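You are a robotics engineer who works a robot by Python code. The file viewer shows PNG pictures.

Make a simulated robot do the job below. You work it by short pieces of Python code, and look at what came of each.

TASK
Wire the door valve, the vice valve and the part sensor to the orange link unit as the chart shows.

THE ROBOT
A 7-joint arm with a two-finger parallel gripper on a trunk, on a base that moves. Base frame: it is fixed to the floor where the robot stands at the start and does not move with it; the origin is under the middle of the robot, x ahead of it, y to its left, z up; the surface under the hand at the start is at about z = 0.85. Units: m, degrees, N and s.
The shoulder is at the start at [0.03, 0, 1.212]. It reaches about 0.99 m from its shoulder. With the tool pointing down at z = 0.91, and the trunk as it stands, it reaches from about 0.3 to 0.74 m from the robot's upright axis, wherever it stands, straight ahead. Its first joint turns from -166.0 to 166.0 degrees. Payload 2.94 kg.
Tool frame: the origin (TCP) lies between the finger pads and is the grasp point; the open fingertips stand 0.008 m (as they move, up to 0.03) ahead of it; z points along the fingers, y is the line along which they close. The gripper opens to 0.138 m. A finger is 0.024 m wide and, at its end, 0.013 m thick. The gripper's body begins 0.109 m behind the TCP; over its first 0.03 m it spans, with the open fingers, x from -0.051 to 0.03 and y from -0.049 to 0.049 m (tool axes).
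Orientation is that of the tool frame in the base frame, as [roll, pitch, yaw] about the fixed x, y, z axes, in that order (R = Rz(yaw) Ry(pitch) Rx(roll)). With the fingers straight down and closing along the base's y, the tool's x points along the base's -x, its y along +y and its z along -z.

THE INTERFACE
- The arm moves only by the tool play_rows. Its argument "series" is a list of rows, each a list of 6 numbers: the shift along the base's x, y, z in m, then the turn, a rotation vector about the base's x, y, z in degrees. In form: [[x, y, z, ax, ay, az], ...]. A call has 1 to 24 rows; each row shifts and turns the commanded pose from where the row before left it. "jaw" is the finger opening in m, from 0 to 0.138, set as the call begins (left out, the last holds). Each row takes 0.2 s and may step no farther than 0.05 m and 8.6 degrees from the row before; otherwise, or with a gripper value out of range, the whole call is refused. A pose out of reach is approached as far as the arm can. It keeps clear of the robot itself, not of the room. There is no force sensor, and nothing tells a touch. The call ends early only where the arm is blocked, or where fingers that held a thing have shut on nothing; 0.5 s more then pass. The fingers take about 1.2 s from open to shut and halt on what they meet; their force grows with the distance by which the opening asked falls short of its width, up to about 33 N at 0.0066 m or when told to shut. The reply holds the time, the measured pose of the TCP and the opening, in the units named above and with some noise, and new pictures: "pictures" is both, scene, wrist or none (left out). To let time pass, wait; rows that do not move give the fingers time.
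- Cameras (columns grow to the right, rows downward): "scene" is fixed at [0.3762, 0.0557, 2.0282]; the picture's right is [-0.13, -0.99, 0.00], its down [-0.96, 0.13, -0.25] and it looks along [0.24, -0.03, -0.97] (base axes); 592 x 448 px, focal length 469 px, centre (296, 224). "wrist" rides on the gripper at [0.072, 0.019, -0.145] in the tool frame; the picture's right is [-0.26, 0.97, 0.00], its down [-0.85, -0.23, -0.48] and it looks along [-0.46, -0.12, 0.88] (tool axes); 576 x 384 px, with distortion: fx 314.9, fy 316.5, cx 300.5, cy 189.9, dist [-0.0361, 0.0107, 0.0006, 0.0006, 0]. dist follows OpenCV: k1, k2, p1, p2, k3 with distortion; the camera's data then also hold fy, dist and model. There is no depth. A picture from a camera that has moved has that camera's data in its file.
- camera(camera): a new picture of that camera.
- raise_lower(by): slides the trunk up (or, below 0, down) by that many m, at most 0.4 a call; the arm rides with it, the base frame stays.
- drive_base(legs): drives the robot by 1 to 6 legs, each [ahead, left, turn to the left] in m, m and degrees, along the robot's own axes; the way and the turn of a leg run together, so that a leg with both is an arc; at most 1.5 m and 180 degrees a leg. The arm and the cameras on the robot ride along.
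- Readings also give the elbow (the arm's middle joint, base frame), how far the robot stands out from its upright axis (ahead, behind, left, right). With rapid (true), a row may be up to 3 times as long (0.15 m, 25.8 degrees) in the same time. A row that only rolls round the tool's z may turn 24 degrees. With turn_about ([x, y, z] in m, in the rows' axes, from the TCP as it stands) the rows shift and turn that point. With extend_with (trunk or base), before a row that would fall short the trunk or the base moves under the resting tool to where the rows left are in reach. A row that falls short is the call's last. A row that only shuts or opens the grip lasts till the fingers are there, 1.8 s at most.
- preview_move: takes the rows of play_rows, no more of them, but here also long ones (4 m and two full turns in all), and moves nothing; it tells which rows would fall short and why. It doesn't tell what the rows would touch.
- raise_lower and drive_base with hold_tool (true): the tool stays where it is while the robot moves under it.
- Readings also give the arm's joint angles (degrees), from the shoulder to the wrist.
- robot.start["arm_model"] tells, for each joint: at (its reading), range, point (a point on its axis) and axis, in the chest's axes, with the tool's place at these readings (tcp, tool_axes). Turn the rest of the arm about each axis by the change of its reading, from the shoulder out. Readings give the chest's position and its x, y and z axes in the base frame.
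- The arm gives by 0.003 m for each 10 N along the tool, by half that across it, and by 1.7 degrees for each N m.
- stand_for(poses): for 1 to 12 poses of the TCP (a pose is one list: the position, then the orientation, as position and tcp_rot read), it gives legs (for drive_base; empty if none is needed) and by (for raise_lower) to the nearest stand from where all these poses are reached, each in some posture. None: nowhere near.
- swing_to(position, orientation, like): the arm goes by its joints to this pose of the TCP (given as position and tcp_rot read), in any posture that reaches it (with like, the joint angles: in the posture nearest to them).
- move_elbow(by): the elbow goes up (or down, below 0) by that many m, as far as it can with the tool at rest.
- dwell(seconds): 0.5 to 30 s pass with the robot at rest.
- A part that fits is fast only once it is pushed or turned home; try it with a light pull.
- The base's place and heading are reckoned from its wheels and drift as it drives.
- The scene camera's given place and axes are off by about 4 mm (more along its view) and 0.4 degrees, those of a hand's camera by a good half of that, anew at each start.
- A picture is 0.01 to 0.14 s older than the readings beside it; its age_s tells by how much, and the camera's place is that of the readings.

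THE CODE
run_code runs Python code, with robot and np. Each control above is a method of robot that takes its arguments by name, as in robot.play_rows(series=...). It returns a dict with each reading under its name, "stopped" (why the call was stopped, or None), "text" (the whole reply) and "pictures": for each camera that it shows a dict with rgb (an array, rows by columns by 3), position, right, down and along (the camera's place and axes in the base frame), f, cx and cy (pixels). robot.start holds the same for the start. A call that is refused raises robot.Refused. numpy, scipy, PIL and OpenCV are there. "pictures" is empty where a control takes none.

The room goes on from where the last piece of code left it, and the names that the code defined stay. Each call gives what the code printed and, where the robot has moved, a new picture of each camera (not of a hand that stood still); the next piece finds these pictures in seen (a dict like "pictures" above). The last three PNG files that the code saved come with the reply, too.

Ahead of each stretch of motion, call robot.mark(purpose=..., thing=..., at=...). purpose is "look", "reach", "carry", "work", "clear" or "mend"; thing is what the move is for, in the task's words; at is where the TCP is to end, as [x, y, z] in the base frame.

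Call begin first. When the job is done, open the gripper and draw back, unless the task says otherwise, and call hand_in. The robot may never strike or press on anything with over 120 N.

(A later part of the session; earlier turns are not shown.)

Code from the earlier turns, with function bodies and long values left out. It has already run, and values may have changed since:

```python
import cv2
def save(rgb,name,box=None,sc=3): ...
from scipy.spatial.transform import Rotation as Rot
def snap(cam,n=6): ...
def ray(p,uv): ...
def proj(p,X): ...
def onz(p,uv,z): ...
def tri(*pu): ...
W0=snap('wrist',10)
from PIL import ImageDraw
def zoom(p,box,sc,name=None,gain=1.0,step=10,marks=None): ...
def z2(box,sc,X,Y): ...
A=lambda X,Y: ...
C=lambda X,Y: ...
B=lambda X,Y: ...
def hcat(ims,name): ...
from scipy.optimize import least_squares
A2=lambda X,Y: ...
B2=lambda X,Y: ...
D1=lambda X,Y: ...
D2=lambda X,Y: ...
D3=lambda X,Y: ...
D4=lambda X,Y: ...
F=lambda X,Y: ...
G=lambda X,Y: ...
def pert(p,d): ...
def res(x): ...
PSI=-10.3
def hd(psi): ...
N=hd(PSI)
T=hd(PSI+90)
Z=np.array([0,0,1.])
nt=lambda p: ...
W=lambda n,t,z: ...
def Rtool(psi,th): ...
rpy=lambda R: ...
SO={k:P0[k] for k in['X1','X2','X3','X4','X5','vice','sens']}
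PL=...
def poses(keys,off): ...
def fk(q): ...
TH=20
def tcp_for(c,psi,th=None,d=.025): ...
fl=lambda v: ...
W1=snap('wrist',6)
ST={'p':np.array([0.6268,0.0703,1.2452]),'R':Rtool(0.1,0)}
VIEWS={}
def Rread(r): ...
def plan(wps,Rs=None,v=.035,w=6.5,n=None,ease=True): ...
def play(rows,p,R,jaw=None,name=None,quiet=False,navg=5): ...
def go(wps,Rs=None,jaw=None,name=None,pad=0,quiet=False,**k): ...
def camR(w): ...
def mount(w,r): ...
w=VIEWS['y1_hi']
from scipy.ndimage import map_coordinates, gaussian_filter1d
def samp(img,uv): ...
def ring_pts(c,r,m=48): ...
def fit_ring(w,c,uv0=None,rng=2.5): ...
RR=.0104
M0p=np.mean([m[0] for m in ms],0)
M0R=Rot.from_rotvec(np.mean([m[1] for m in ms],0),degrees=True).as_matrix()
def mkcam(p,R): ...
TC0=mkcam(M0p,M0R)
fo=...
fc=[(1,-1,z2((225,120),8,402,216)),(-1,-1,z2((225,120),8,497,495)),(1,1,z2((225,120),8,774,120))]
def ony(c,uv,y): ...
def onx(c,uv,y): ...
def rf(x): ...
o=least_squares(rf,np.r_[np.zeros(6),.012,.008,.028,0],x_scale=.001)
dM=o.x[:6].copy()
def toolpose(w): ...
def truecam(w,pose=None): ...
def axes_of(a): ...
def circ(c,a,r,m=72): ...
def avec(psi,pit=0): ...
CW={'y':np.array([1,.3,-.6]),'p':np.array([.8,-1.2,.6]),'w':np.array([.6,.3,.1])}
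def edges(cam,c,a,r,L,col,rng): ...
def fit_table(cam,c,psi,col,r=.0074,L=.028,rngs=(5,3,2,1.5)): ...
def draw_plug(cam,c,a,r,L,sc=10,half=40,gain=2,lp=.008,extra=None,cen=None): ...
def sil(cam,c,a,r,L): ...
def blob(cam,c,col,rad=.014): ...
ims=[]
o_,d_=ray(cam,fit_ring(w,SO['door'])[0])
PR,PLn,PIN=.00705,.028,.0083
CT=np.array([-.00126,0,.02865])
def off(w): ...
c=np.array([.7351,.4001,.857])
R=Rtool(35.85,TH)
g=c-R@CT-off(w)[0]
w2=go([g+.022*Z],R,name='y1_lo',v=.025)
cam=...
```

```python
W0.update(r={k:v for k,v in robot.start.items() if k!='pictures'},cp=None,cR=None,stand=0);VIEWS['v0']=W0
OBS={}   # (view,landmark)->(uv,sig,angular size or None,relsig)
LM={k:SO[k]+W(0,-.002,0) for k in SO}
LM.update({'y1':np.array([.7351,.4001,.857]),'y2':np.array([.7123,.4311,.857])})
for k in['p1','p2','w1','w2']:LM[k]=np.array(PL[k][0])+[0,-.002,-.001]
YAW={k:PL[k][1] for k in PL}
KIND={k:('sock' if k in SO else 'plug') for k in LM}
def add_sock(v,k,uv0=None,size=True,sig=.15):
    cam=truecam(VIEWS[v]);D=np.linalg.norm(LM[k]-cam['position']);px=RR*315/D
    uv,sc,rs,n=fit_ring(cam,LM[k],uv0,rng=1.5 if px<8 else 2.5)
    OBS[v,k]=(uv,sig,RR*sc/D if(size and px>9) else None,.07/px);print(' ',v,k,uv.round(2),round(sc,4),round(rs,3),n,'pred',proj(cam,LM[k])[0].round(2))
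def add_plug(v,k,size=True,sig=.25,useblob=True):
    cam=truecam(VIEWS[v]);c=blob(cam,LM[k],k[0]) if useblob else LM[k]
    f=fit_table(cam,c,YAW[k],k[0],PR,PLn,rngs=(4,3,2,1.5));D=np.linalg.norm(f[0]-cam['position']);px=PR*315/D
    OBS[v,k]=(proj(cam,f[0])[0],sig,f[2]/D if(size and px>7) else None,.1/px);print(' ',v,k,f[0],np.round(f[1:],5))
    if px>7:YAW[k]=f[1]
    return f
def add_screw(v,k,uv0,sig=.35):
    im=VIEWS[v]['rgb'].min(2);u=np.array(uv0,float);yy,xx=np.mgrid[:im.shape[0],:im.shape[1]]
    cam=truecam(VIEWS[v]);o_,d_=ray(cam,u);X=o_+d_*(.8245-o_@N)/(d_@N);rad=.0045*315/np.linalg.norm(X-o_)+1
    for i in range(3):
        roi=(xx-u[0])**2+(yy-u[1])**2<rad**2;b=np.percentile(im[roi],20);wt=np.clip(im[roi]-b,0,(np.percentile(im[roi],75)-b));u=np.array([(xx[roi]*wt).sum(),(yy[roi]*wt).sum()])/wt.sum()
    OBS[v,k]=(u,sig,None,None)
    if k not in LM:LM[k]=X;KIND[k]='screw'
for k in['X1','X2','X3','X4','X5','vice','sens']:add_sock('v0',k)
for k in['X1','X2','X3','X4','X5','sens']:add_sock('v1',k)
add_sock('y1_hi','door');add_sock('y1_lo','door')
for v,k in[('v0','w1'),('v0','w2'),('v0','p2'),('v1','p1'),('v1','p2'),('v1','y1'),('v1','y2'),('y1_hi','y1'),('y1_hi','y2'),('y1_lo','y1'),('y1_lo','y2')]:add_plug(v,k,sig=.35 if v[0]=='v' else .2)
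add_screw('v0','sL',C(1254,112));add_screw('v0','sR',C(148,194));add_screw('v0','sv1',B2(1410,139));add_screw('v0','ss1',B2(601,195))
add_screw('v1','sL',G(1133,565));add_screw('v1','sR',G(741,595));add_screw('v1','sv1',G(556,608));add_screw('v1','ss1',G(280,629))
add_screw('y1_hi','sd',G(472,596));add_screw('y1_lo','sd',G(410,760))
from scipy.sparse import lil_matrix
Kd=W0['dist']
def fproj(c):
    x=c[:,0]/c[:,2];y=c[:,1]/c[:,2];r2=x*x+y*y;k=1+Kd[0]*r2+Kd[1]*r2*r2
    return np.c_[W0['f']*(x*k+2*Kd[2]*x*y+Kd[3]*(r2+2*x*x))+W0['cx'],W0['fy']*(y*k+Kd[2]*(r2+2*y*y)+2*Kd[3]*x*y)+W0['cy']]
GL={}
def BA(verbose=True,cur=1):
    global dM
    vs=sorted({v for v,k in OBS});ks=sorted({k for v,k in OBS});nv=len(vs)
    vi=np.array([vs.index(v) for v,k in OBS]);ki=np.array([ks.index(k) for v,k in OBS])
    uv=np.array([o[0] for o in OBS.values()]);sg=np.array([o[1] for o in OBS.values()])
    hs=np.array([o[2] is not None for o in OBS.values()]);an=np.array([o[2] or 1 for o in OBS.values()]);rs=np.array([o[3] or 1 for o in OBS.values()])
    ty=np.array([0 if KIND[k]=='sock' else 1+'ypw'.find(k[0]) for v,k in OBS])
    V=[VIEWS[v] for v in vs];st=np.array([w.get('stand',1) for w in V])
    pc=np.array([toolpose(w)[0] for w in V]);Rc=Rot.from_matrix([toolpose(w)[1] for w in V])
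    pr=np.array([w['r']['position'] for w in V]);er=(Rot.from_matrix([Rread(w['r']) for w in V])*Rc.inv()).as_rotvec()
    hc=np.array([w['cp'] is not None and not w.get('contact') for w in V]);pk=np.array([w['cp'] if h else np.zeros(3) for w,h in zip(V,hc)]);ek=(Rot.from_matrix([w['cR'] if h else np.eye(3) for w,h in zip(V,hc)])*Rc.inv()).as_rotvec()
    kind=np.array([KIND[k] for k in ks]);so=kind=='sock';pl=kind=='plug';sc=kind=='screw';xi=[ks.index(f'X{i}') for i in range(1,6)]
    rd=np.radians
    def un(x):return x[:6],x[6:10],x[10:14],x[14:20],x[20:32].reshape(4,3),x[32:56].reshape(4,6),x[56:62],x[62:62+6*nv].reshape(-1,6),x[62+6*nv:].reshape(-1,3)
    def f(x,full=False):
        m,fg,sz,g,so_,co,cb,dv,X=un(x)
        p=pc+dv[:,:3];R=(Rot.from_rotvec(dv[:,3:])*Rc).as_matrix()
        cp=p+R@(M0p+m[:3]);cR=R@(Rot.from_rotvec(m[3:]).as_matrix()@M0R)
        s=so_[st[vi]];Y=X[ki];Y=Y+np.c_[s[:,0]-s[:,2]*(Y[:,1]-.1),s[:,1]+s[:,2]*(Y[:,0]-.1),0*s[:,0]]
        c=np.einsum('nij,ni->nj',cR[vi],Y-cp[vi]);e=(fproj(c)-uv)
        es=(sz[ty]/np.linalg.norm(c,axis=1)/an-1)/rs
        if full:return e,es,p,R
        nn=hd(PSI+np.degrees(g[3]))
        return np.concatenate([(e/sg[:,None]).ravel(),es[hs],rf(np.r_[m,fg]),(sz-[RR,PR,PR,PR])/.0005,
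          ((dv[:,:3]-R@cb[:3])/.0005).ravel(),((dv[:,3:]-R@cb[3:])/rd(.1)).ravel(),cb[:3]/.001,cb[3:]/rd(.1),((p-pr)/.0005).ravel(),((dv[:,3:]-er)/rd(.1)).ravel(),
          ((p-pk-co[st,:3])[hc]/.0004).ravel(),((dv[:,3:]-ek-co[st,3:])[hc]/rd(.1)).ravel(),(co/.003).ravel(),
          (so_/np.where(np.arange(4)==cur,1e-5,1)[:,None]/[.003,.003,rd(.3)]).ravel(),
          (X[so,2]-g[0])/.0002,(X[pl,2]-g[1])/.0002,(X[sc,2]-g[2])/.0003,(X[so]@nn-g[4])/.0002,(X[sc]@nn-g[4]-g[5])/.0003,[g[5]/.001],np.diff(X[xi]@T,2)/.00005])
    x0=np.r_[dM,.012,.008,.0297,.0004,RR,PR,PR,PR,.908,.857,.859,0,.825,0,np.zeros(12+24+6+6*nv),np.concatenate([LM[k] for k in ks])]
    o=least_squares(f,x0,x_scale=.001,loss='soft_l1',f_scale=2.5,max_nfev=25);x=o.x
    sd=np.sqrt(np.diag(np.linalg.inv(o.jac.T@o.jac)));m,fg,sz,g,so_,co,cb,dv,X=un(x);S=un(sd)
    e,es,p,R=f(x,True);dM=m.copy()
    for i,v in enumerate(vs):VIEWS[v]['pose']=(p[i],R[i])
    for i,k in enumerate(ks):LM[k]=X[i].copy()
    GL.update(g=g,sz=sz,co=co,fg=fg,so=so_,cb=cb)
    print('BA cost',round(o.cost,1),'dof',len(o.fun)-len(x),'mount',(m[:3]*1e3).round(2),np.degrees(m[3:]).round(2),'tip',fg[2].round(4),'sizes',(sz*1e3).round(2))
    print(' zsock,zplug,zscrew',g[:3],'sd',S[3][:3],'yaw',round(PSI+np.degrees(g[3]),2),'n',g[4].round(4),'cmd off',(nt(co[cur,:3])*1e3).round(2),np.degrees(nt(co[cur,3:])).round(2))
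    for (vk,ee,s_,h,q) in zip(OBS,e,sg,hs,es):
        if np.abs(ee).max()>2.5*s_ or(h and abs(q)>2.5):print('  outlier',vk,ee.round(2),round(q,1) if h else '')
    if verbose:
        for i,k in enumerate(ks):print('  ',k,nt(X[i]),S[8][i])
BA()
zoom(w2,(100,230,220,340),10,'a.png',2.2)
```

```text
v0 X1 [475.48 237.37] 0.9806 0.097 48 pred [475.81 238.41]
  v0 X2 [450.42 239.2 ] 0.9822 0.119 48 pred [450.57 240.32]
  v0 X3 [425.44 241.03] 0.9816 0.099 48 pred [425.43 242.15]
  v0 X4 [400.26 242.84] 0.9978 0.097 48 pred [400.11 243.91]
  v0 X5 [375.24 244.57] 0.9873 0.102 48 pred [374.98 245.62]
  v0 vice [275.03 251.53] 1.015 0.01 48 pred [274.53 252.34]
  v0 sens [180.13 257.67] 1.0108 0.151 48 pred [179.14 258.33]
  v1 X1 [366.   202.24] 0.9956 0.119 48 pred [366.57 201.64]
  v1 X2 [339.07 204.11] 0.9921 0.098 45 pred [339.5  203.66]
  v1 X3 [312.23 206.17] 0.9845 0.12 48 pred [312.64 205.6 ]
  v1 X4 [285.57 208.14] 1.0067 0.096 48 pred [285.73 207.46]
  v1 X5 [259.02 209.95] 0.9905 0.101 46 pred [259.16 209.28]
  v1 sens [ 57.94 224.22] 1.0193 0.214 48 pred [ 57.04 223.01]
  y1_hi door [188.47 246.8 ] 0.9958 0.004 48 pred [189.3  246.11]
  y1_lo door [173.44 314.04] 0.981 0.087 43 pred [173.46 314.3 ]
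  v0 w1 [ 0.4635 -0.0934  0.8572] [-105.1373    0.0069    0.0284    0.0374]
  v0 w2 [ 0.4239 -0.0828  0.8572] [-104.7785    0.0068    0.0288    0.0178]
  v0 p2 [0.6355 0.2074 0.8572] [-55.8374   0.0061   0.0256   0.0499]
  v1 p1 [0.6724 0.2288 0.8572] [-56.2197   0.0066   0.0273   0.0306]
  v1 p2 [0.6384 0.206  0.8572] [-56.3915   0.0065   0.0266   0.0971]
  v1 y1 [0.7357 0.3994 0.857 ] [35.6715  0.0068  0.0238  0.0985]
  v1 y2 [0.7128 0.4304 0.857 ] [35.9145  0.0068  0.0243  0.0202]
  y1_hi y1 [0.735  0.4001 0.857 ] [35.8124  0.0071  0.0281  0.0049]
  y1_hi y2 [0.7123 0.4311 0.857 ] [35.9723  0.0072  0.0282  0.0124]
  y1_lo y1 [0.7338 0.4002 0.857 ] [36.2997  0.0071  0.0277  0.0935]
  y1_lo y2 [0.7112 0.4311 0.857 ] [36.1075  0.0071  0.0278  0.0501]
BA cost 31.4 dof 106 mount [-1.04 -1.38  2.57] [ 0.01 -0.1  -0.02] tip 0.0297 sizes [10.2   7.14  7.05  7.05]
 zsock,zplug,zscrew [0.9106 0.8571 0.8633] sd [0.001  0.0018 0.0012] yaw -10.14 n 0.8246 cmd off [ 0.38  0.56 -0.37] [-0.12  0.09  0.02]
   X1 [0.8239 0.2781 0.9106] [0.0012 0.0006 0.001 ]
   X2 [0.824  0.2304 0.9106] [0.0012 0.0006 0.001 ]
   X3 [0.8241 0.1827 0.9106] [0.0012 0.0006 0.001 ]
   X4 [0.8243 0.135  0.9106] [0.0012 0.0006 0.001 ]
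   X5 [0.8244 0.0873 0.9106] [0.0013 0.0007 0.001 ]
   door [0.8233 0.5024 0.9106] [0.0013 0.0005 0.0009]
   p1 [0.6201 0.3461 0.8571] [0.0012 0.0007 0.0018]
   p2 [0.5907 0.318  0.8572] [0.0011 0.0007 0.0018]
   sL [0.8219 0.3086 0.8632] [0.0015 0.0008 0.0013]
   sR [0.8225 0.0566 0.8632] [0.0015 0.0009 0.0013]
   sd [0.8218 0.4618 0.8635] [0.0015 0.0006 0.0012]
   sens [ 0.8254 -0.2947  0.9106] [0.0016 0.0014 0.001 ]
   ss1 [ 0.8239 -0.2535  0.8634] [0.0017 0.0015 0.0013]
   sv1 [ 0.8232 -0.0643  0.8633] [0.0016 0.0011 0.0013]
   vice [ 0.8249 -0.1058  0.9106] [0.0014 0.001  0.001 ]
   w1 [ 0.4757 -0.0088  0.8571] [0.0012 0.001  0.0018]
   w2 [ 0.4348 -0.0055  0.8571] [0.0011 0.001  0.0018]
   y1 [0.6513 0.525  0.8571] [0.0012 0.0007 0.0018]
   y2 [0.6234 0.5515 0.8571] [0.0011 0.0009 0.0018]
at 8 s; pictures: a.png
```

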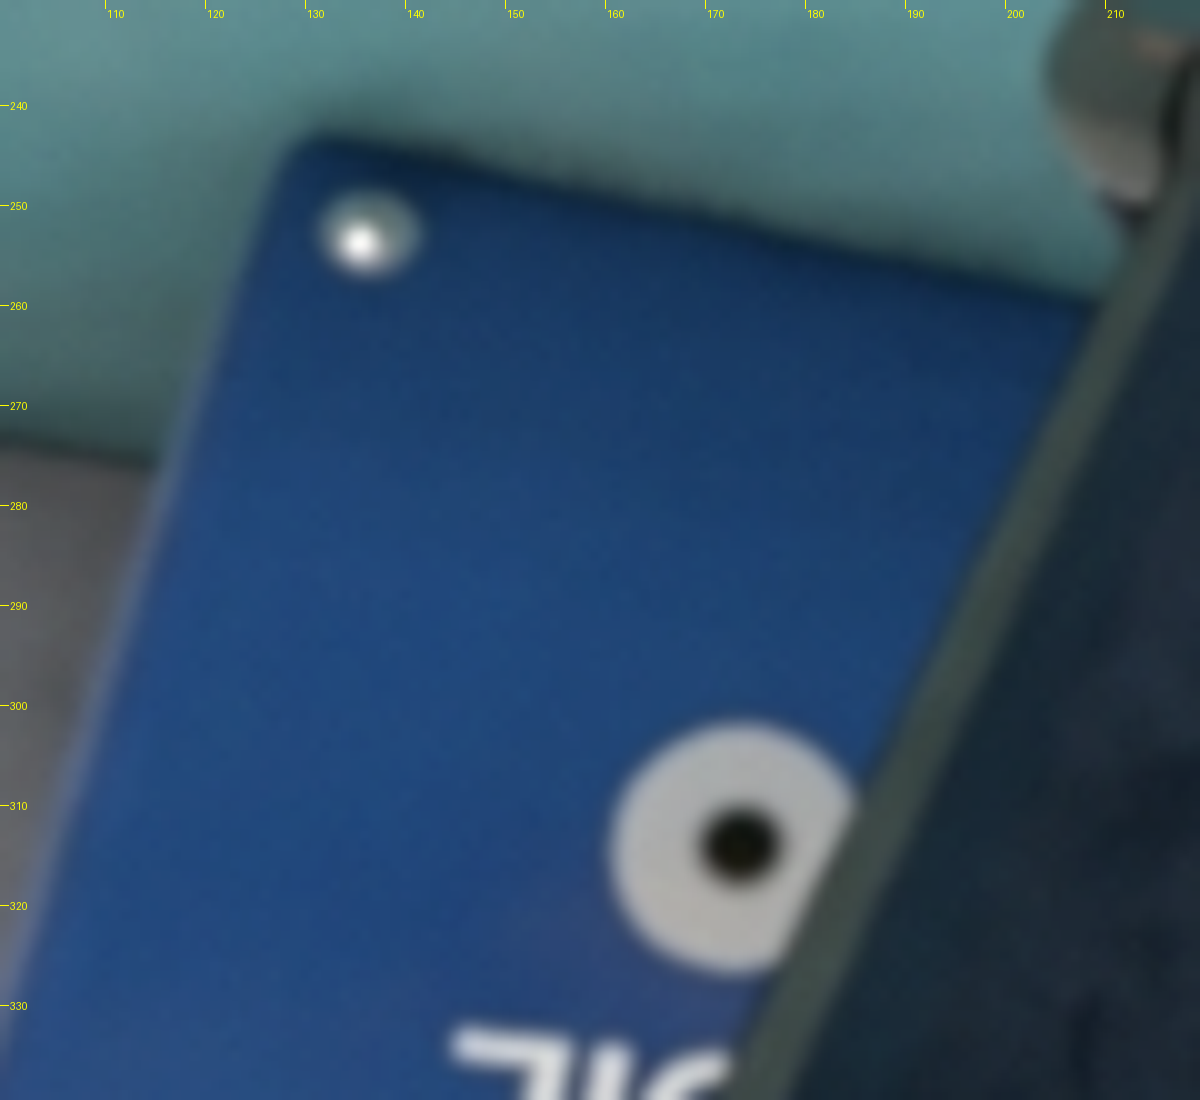

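```python
def onn(cam,uv,n):
    o,d=ray(cam,uv);return o+d*(n-o@N)/(d@N)
def foot(v,k,ts):
    cam=truecam(VIEWS[v]);n=LM[k]@N;c=onn(cam,OBS[v,k][0],n);zs=np.arange(-.068,-.045,.0001)
    pr=np.mean([samp(cam['rgb'],proj(cam,c+t*T+np.outer(zs,Z))) for t in ts],0)
    return zs,pr
for v in['y1_hi','y1_lo']:
    zs,pr=foot(v,'door',np.linspace(-.025,.01,30))
    g=np.gradient(gaussian_filter1d(pr[:,1],3));print(v,zs[g.argmin()]);g=np.gradient(gaussian_filter1d(pr[:,2]/pr[:,1],3));print(v,zs[g.argmax()])
print(np.c_[zs*1000,pr][40:170:6].round(1))
```

```text
y1_hi -0.05709999999999969
y1_hi -0.05589999999999966
y1_lo -0.057499999999999704
y1_lo -0.056499999999999675
[[-64.   33.8  49.8  51.4]
 [-63.4  33.3  48.9  50.4]
 [-62.8  32.5  47.7  49.1]
 [-62.2  31.7  46.4  47.7]
 [-61.6  30.7  45.   46.2]
 [-61.   29.7  43.5  44.7]
 [-60.4  28.7  41.9  43.1]
 [-59.8  27.4  40.1  41.5]
 [-59.2  25.7  37.8  39.6]
 [-58.6  23.2  34.7  37.2]
 [-58.   19.7  30.8  34.3]
 [-57.4  15.5  26.2  31.3]
 [-56.8  11.2  21.9  29. ]
 [-56.2   8.4  19.1  28.4]
 [-55.6   7.4  18.5  29.7]
 [-55.    7.7  19.2  32. ]
 [-54.4   8.2  20.1  34.2]
 [-53.8   8.5  20.9  35.8]
 [-53.2   8.8  21.7  37.1]
 [-52.6   9.1  22.3  38.1]
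 [-52.    9.4  22.9  39. ]
 [-51.4   9.7  23.4  39.8]]
at 8 s; pictures: none, as the robot has not moved
```

```python
_rf=rf
import inspect
def BA(verbose=True,cur=1):
    global dM
    vs=sorted({v for v,k in OBS});ks=sorted({k for v,k in OBS});nv=len(vs)
    vi=np.array([vs.index(v) for v,k in OBS]);ki=np.array([ks.index(k) for v,k in OBS])
    uv=np.array([o[0] for o in OBS.values()]);sg=np.array([o[1] for o in OBS.values()])
    hs=np.array([o[2] is not None for o in OBS.values()]);an=np.array([o[2] or 1 for o in OBS.values()]);rs=np.array([o[3] or 1 for o in OBS.values()])
    ty=np.array([0 if KIND[k]=='sock' else 1+'ypw'.find(k[0]) for v,k in OBS])
    V=[VIEWS[v] for v in vs];st=np.array([w.get('stand',1) for w in V])
    pc=np.array([toolpose(w)[0] for w in V]);Rc=Rot.from_matrix([toolpose(w)[1] for w in V])
    pr=np.array([w['r']['position'] for w in V]);er=(Rot.from_matrix([Rread(w['r']) for w in V])*Rc.inv()).as_rotvec()
    hc=np.array([w['cp'] is not None and not w.get('contact') for w in V]);pk=np.array([w['cp'] if h else np.zeros(3) for w,h in zip(V,hc)]);ek=(Rot.from_matrix([w['cR'] if h else np.eye(3) for w,h in zip(V,hc)])*Rc.inv()).as_rotvec()
    kind=np.array([KIND[k] for k in ks]);so=kind=='sock';pl=kind=='plug';sc=kind=='screw';xi=[ks.index(f'X{i}') for i in range(1,6)]
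    rd=np.radians
    def un(x):return x[:6],x[6:10],x[10:14],x[14:20],x[20:32].reshape(4,3),x[32:56].reshape(4,6),x[56:62],x[62:62+6*nv].reshape(-1,6),x[62+6*nv:].reshape(-1,3)
    fpt=[(sx,sy,0,u) for sx,sy,u in fo]+[(sx,sy,1,u) for sx,sy,u in fc];fs=np.array([a[:3] for a in fpt]);fu=np.array([a[3] for a in fpt])
    def f(x,full=False):
        m,fg,sz,g,so_,co,cb,dv,X=un(x)
        p=pc+dv[:,:3];R=(Rot.from_rotvec(dv[:,3:])*Rc).as_matrix();MR=Rot.from_rotvec(m[3:]).as_matrix()@M0R
        cp=p+R@(M0p+m[:3]);cR=R@MR
        s=so_[st[vi]];Y=X[ki];Y=Y+np.c_[s[:,0]-s[:,2]*(Y[:,1]-.1),s[:,1]+s[:,2]*(Y[:,0]-.1),0*s[:,0]]
        c=np.einsum('nij,ni->nj',cR[vi],Y-cp[vi]);e=(fproj(c)-uv)
        es=(sz[ty]/np.linalg.norm(c,axis=1)/an-1)/rs
        if full:return e,es,p,R
        nn=hd(PSI+np.degrees(g[3]))
        FP=np.c_[fs[:,0]*fg[0],fs[:,1]*(np.where(fs[:,2],.01355,.069)+fg[3]),np.where(fs[:,2],fg[2],fg[1])]
        return np.concatenate([(e/sg[:,None]).ravel(),es[hs],m[:3]/.002,m[3:]/rd(.25),(fg-[.0119,.008,.0298,0])/[.0004,.0005,.0006,.0005],((fproj((FP-M0p-m[:3])@MR)-fu)/.4).ravel(),(sz-[RR,PR,PR,PR])/.0005,
          ((dv[:,:3]-R@cb[:3])/.0005).ravel(),((dv[:,3:]-R@cb[3:])/rd(.1)).ravel(),cb[:3]/.001,cb[3:]/rd(.1),((p-pr)/.0005).ravel(),((dv[:,3:]-er)/rd(.1)).ravel(),
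          ((p-pk-co[st,:3])[hc]/.0004).ravel(),((dv[:,3:]-ek-co[st,3:])[hc]/rd(.1)).ravel(),(co/.003).ravel(),
          (so_/np.where(np.arange(4)==cur,1e-3,1)[:,None]/[.003,.003,rd(.3)]).ravel(),
          (X[so,2]-g[0])/.0002,(X[pl,2]-g[1])/.0002,(X[sc,2]-g[2])/.0003,(X[so]@nn-g[4])/.0002,(X[sc]@nn-g[4]-g[5])/.0003,[g[5]/.001,(g[0]-g[1]-.051)/.001],np.diff(X[xi]@T,2)/.00005])
    x0=np.r_[dM,.012,.008,.0297,.0004,RR,PR,PR,PR,.909,.858,.862,0,.825,0,np.zeros(12+24+6+6*nv),np.concatenate([LM[k] for k in ks])]
    o=least_squares(f,x0,x_scale=.001,max_nfev=4)
    o=least_squares(f,o.x,x_scale=.001,loss='soft_l1',f_scale=2.5,max_nfev=10);x=o.x
    sd=np.sqrt(np.diag(np.linalg.inv(o.jac.T@o.jac)));m,fg,sz,g,so_,co,cb,dv,X=un(x);S=un(sd)
    e,es,p,R=f(x,True);dM=m.copy()
    for i,v in enumerate(vs):VIEWS[v]['pose']=(p[i],R[i])
    for i,k in enumerate(ks):LM[k]=X[i].copy()
    GL.update(g=g,sz=sz,co=co,fg=fg,so=so_,cb=cb)
    print('BA cost',round(o.cost,1),'dof',len(o.fun)-len(x),'mount',(m[:3]*1e3).round(2),np.degrees(m[3:]).round(2),'tip',fg[2].round(4),'sizes',(sz*1e3).round(2))
    print(' zsock,zplug,zscrew',g[:3],'sd',S[3][:3],'yaw',round(PSI+np.degrees(g[3]),2),'n',g[4].round(4),'cmd off',(nt(co[cur,:3])*1e3).round(2),np.degrees(nt(co[cur,3:])).round(2))
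    for (vk,ee,s_,h,q) in zip(OBS,e,sg,hs,es):
        if np.abs(ee).max()>2.5*s_ or(h and abs(q)>2.5):print('  outlier',vk,ee.round(2),round(q,1) if h else '')
    if verbose:
        for i,k in enumerate(ks):
            if verbose is True or k in verbose:print('  ',k,nt(X[i]),S[8][i])
BA(['y1','y2','door','X2'])
def off(w):
    p,R=w.get('pose',None) or toolpose(w);return p-w['cp'],Rot.from_matrix(R@w['cR'].T).as_rotvec(degrees=True)
print(off(w2))
R=Rtool(35.9,TH);g=LM['y1']-R@CT-off(w2)[0];print(nt(g-ST['p']))
w3=go([g],R,name='y1_at',v=.01)
add_plug('y1_at','y1',sig=.2,useblob=False)
zoom(w3,(130,60,430,384),4,'a.png',2.2,step=50)
```

```text
BA cost 32.3 dof 108 mount [-1.24 -1.5   2.46] [-0.03 -0.02 -0.03] tip 0.0298 sizes [10.18  7.08  7.05  7.05]
 zsock,zplug,zscrew [0.9106 0.8588 0.8635] sd [0.0009 0.0013 0.0012] yaw -10.16 n 0.8239 cmd off [ 0.37  0.55 -0.37] [-0.12  0.09  0.02]
   X2 [0.8233 0.2305 0.9106] [0.0011 0.0005 0.0009]
   door [0.8227 0.5023 0.9106] [0.0012 0.0005 0.0009]
   y1 [0.6503 0.5243 0.8588] [0.0009 0.0006 0.0013]
   y2 [0.6226 0.5505 0.8588] [0.0008 0.0007 0.0013]
(array([0.0004, 0.001 , 0.0002]), array([-0.1294,  0.1157,  0.0674]))
[-0.0006 -0.0013 -0.0216]
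y1_at rows 4 t 9.6 stopped None open 0.0271 err ntz mm [ 1.2  0.1 -0.2] rot [-0.14  0.14  0.  ]
  q [-13.3, 49.7, 4.9, 98.4, 12.7, 13.8, -31.9] elbow [0.3954 0.3325 1.4203] chest [0.133, 0.1886, 1.2116]
  y1_at y1 [0.7321 0.4004 0.8588] [36.4661  0.007   0.0274  0.0388]
at 10 s; pictures: scene, wrist, a.png
```

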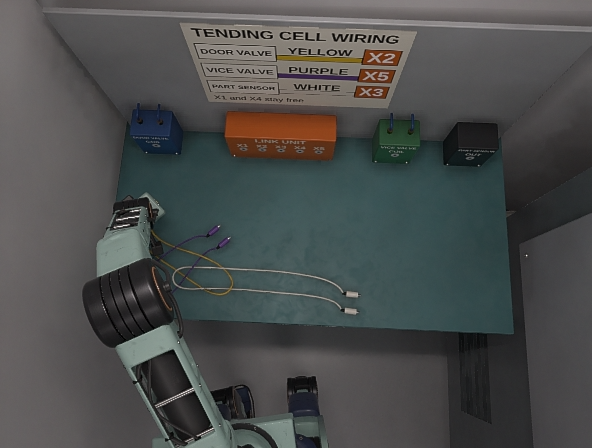

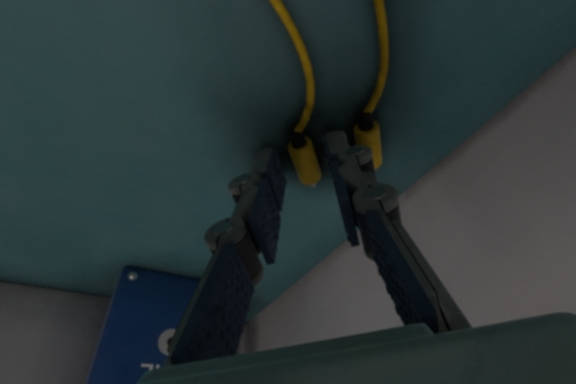

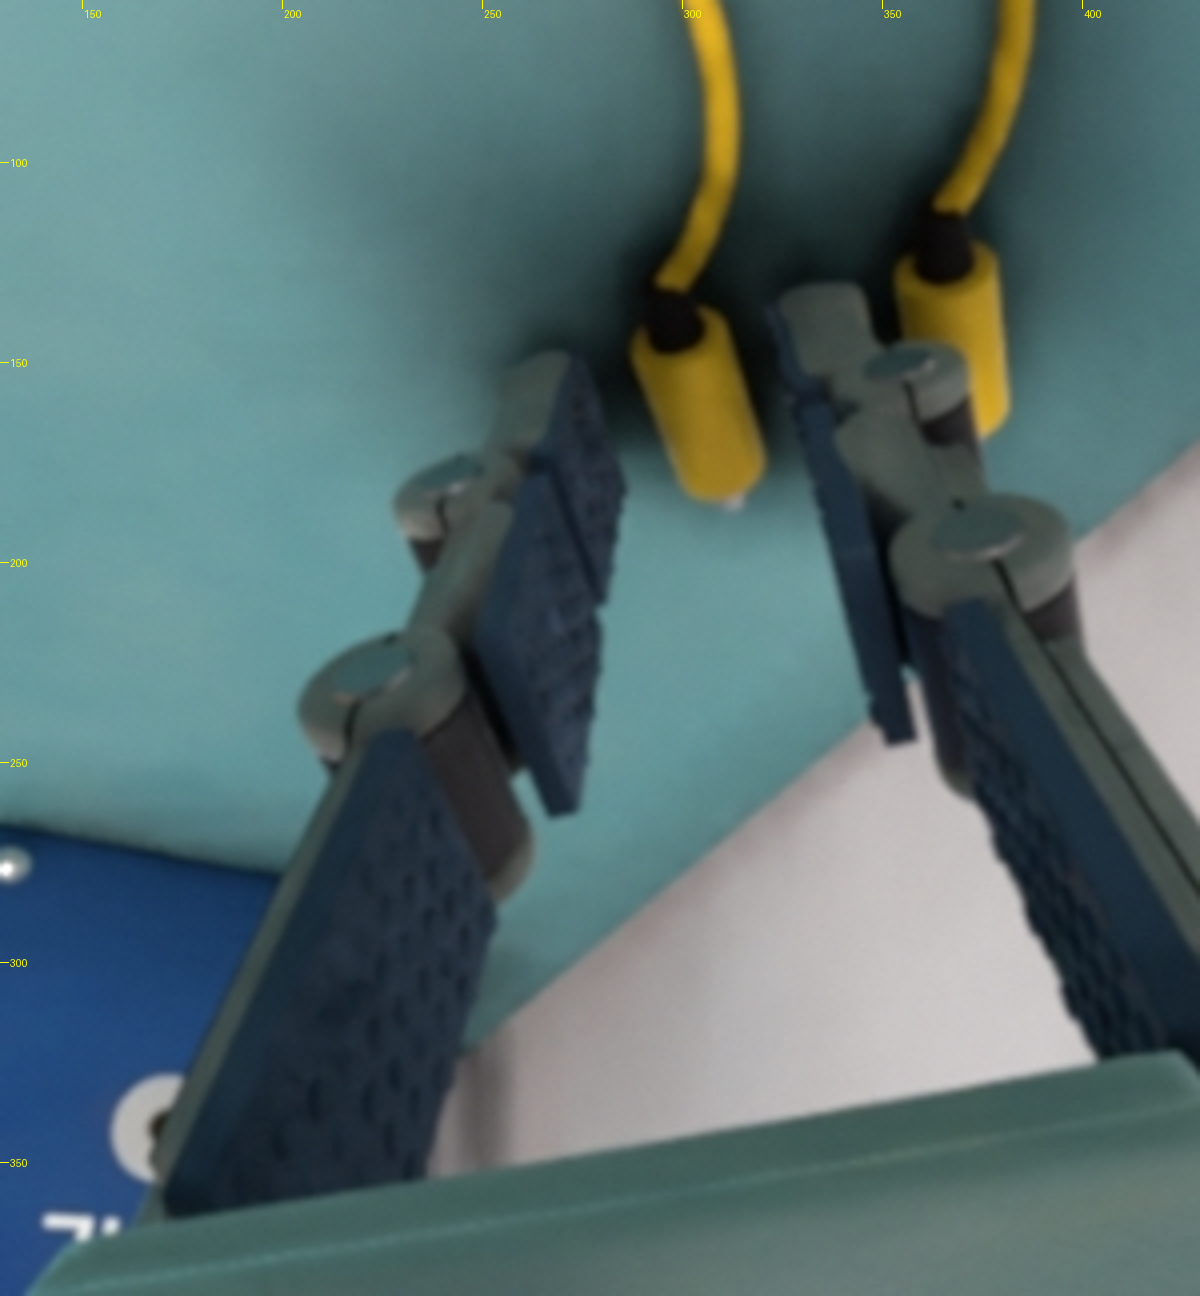

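```python
E=lambda X,Y:z2((130,60),4,X,Y)
add_screw('y1_at','sd',E(10,865));add_sock('y1_at','door',uv0=np.array(E(168,1130)),size=False,sig=.4)
BA(['y1','y2','door','X2'])
for v in['y1_hi','y1_lo','y1_at']:
    p,R=VIEWS[v]['pose'];print(v,R.T@(LM['y1']-p),[nt(a) for a in off(VIEWS[v])],'camrep',nt(toolpose(VIEWS[v])[0]-VIEWS[v]['cp']))
cam=truecam(w3)
hcat([draw_plug(cam,LM['y1'],avec(36),PR,PLn),draw_plug(cam,LM['y2'],avec(36),PR,PLn)],'a.png')
```

```text
y1_at door [170.9  341.35] 0.9604 0.006 26 pred [168.24 343.78]
BA cost 39.3 dof 127 mount [-1.26 -1.48  2.49] [-0.03 -0.02 -0.01] tip 0.0298 sizes [10.21  7.11  7.05  7.05]
 zsock,zplug,zscrew [0.9098 0.8578 0.8625] sd [0.0008 0.0011 0.001 ] yaw -10.2 n 0.8245 cmd off [ 0.53  0.52 -0.31] [-0.13  0.11  0.01]
   X2 [0.824  0.2303 0.9098] [0.001  0.0005 0.0008]
   door [0.8236 0.5023 0.9099] [0.0011 0.0005 0.0008]
   y1 [0.6507 0.5246 0.8577] [0.0008 0.0005 0.0011]
   y2 [0.623  0.5509 0.8578] [0.0008 0.0007 0.0012]
y1_hi [ 0.0227 -0.0029  0.1198] [array([ 0.0007,  0.0004, -0.0012]), array([-0.1729,  0.1767, -0.0612])] camrep [ 0.001   0.0006 -0.0012]
y1_lo [ 0.0069 -0.0005  0.0495] [array([ 0.0002,  0.001 , -0.    ]), array([-0.1454,  0.1187,  0.073 ])] camrep [ 0.      0.0015 -0.0008]
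y1_at [-0.0014  0.0006  0.0295] [array([ 0.0009,  0.0007, -0.    ]), array([-0.1635,  0.1287, -0.001 ])] camrep [ 0.0003  0.0021 -0.0009]
at 10 s; pictures: a.png
```

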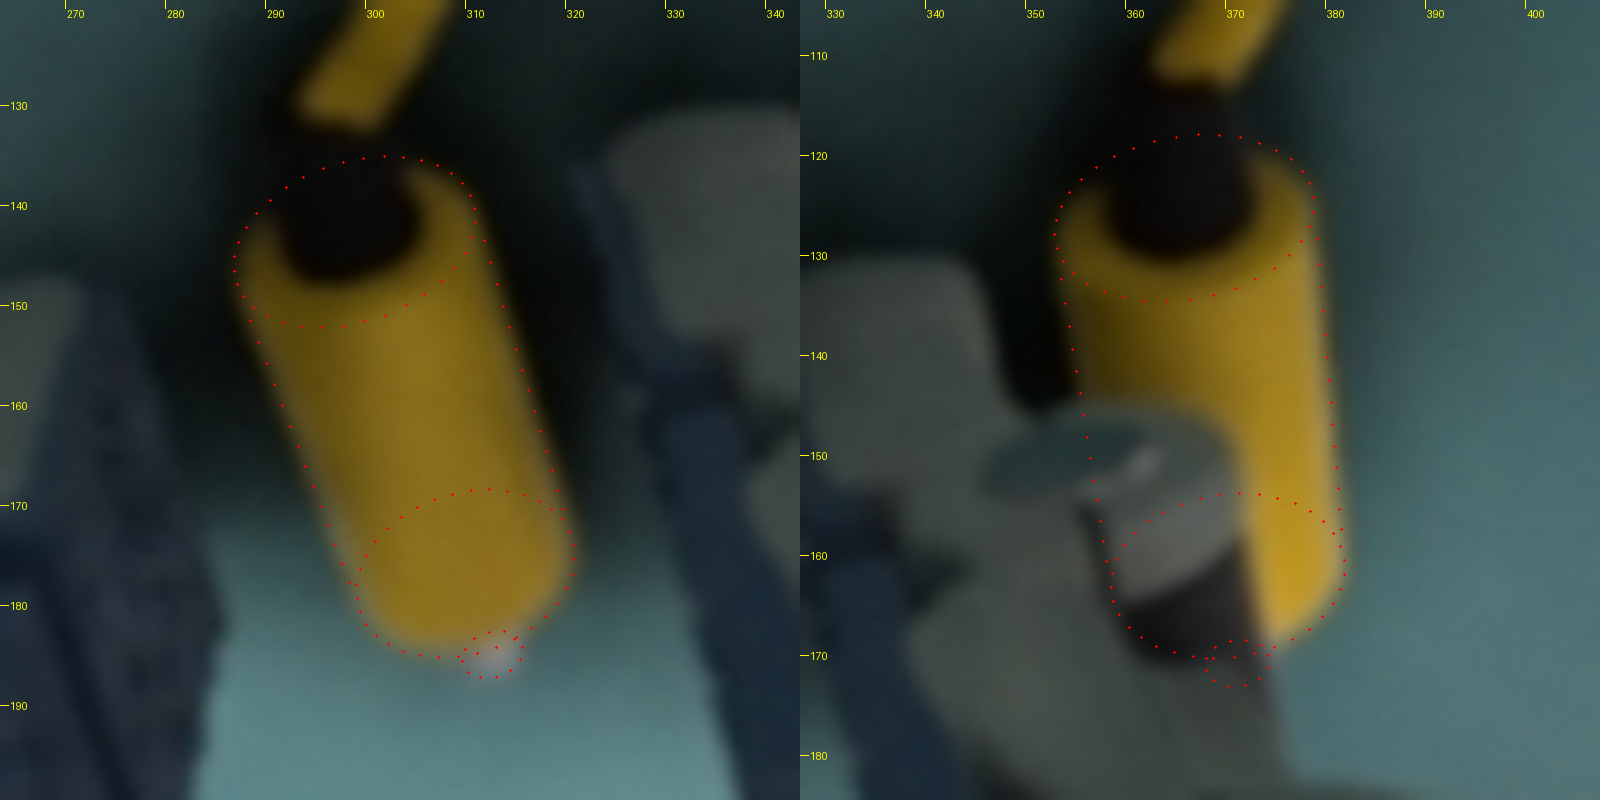

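```python
w4=go([ST['p']-.0009*Z+.0003*ST['R'][:,1]],jaw=0.0,name='y1_grip',pad=3,quiet=True)
def toolcam(w):
    c=pert(TC0,dM);c['rgb']=w['rgb'];return c
AT=np.array([-np.cos(np.radians(TH)),0,np.sin(np.radians(TH))]);UT=np.array([-np.sin(np.radians(TH)),0,-np.cos(np.radians(TH))]);YT=np.array([0,1.,0])
hcat([draw_plug(toolcam(w4),CT,AT,PR,PLn,gain=2.5),zoom(w4,(100,184,300,384),4,None,2.2,step=50)],'a.png')
```

```text
y1_grip rows 4 t 10.9 stopped None open 0.0141 err ntz mm [1.4 0.  0.4] rot [-0.12 -0.27  0.2 ]
at 11 s; pictures: scene, wrist, a.png
```

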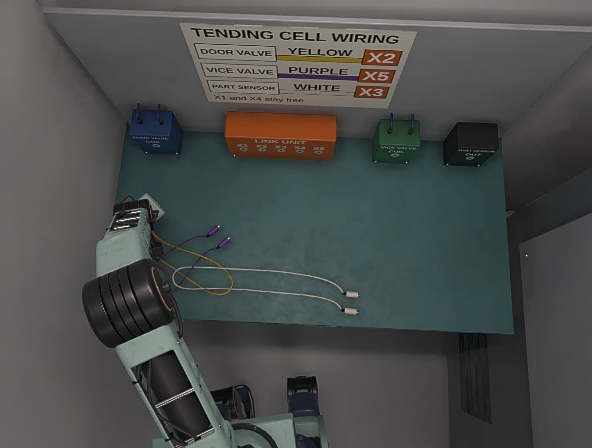

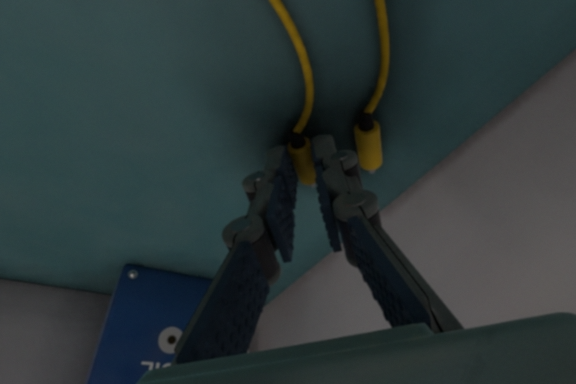

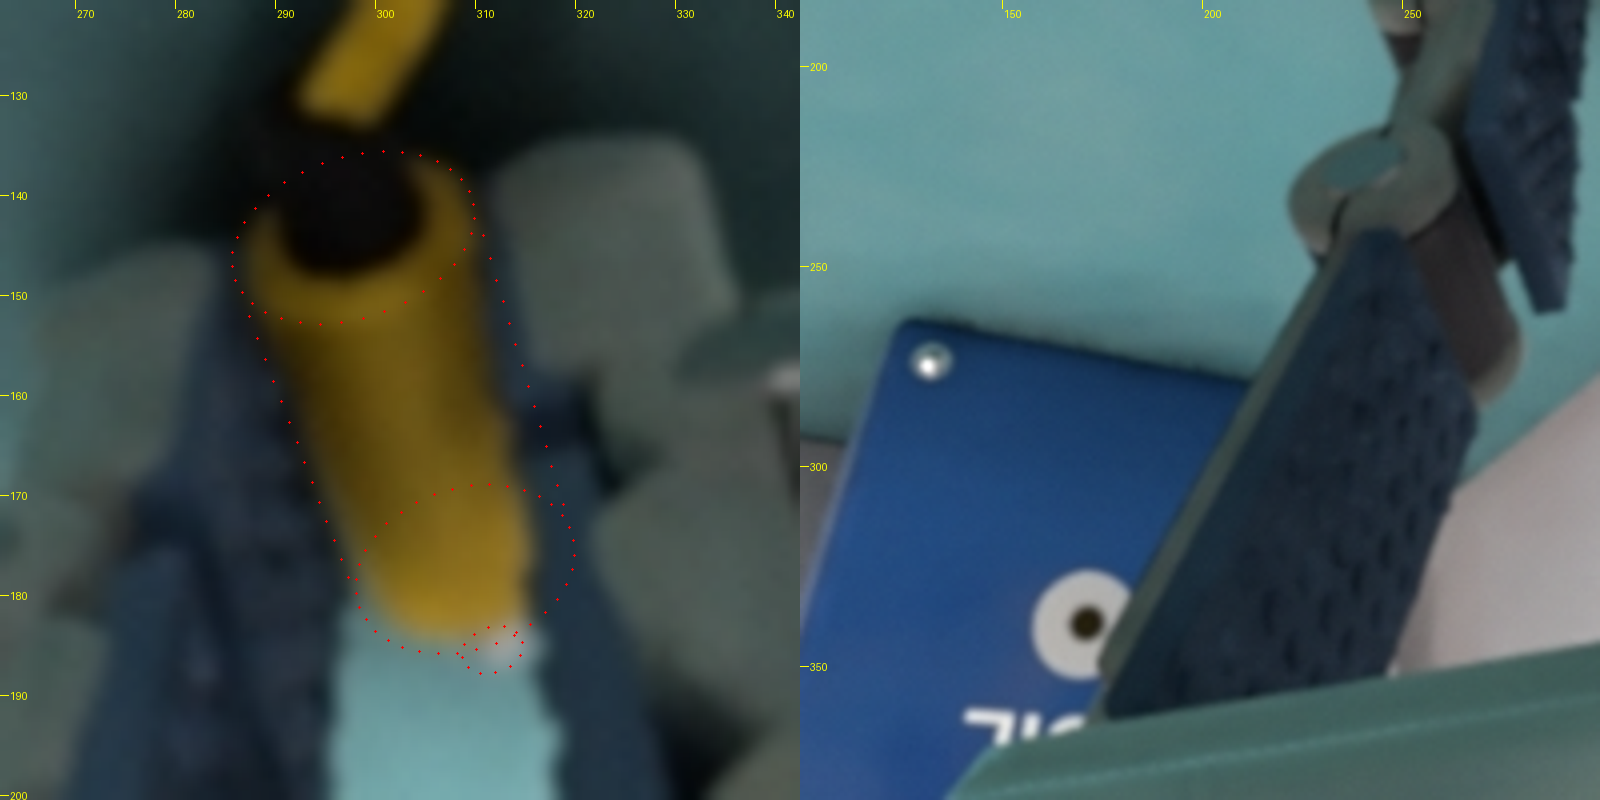

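```python
E=lambda X,Y:z2((100,184),4,X-800,Y)
w4['contact']=True
add_screw('y1_grip','sd',E(930,361));add_sock('y1_grip','door',uv0=np.array(E(1087,623)),size=True);add_plug('y1_grip','y2',sig=.2,useblob=False)
robot.mark(purpose='carry',thing='yellow cable plug to link unit X2',at=fl(LM['X2']-.014*N-Rtool(PSI,TH)@CT))
R=Rtool(8,TH);p0=ST['p']
w5=go([p0+W(.008,-.002,.045),W(.735,.485,1.0)-R@CT],R,name='y1_up',v=.025)
S=snap('scene',4)
zoom(S,(90,110,400,330),5,'a.png',1.8,step=50)
draw_plug(toolcam(w5),CT,AT,PR,PLn,gain=2).save('b.png')
```

```text
y1_grip door [171.06 339.41] 0.9664 0.099 36 pred [169.4  340.51]
  y1_grip y2 [0.7114 0.431  0.8578] [36.344  0.007  0.028  0.087]
y1_up rows 11 t 13.5 stopped None open 0.0141 err ntz mm [-0.   1.3  0.7] rot [0.18 0.06 0.17]
  q [-26.7, 42.1, -18.0, 85.7, 16.9, 34.6, -5.1] elbow [0.3421 0.3658 1.4558] chest [0.1332, 0.1886, 1.2121]
at 14 s; pictures: scene, wrist, a.png, b.png
```

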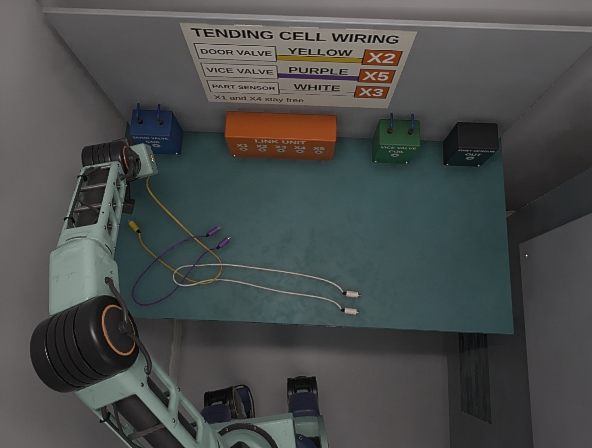

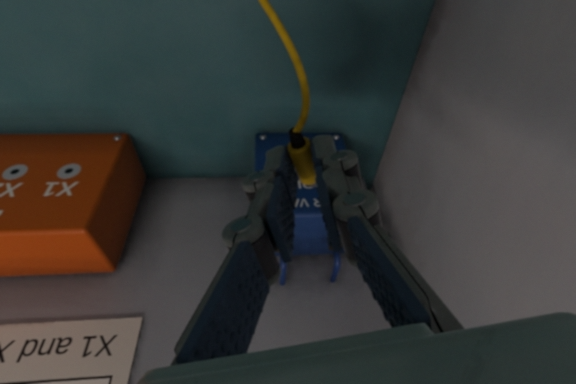

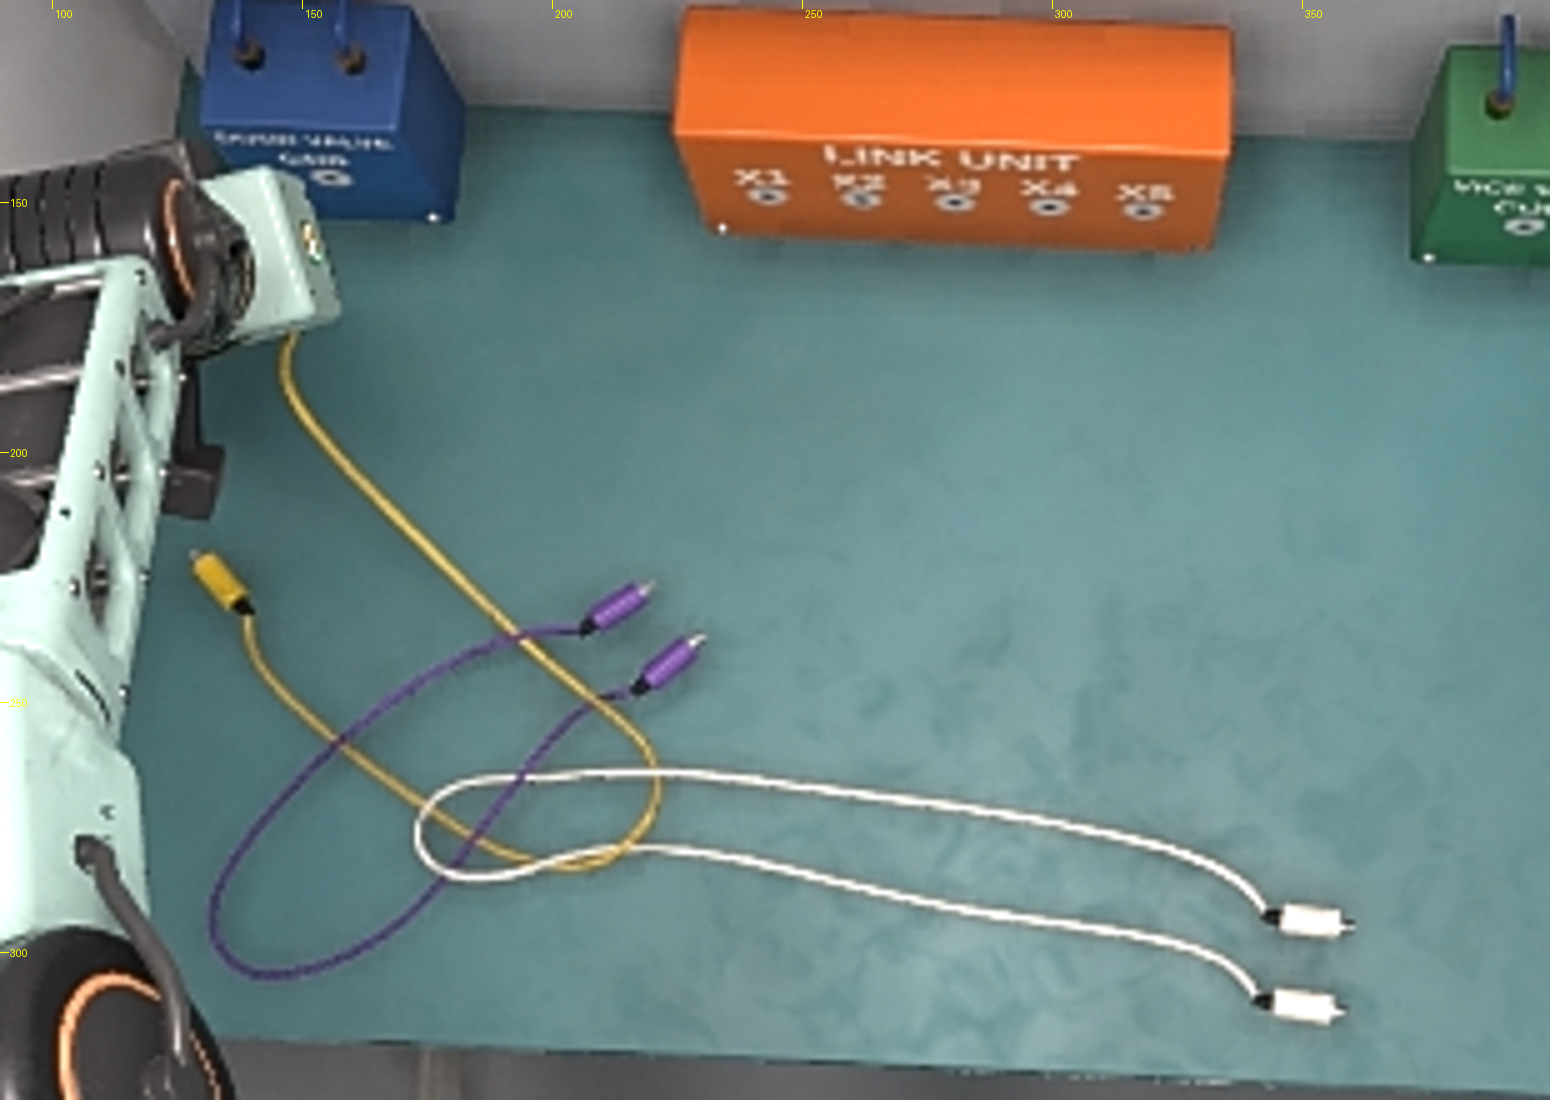

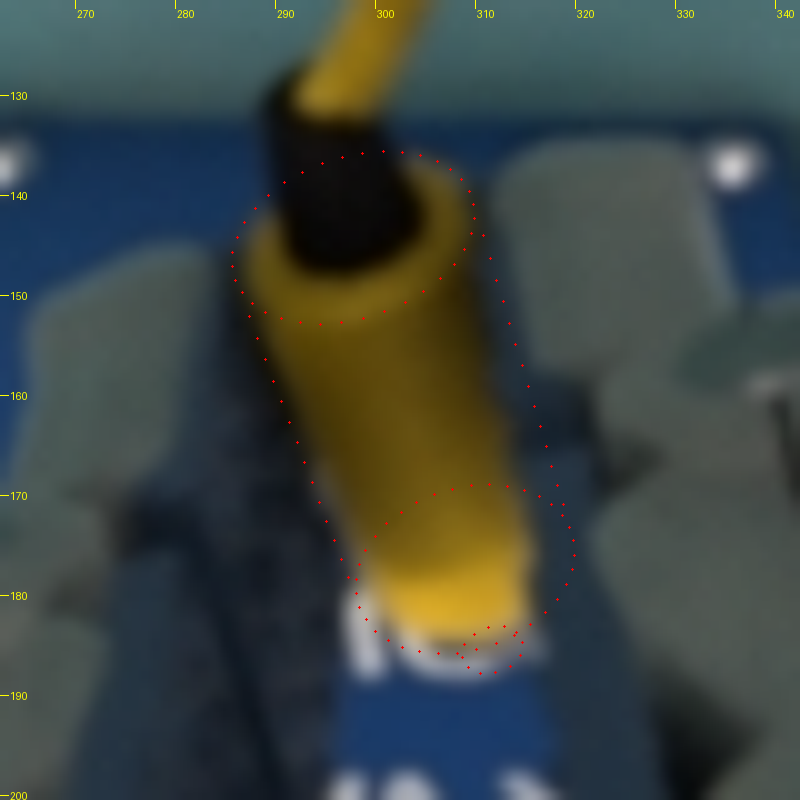

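```python
for k in['X1','X2']:add_sock('y1_up',k)
add_screw('y1_up','sd',(262.5,137.5));add_screw('y1_up','sL',(117,139))
RI=Rtool(-10.22,TH)
wp=[W(.76,.465,1.07),W(.772,.41,1.0),W(.768,.32,.94),W(.755,.2365,.915)]
w6=go([p-RI@CT for p in wp],[None,RI,RI,RI],name='X2_far',v=.035)
S=snap('scene',4)
zoom(S,(90,110,400,330),5,'a.png',1.8,step=50)
zoom(w6,(0,0,576,384),3,'b.png',1.5,step=50,marks=proj(truecam(w6),[LM[f'X{i}'] for i in range(1,6)]))
```

```text
y1_up X1 [ 68.57 170.58] 0.9765 0.108 48 pred [ 64.47 169.27]
  y1_up X2 [ 14.62 171.46] 0.9755 0.113 48 pred [ 10.03 170.09]
X2_far rows 19 t 17.7 stopped None open 0.0141 err ntz mm [ 0.5 -0.5  0.9] rot [-0.    0.2   0.32]
  q [-1.8, 45.2, -13.4, 96.1, 22.6, 21.0, -15.7] elbow [0.4003 0.2656 1.4419] chest [0.1331, 0.1885, 1.2116]
at 18 s; pictures: scene, wrist, a.png, b.png
```

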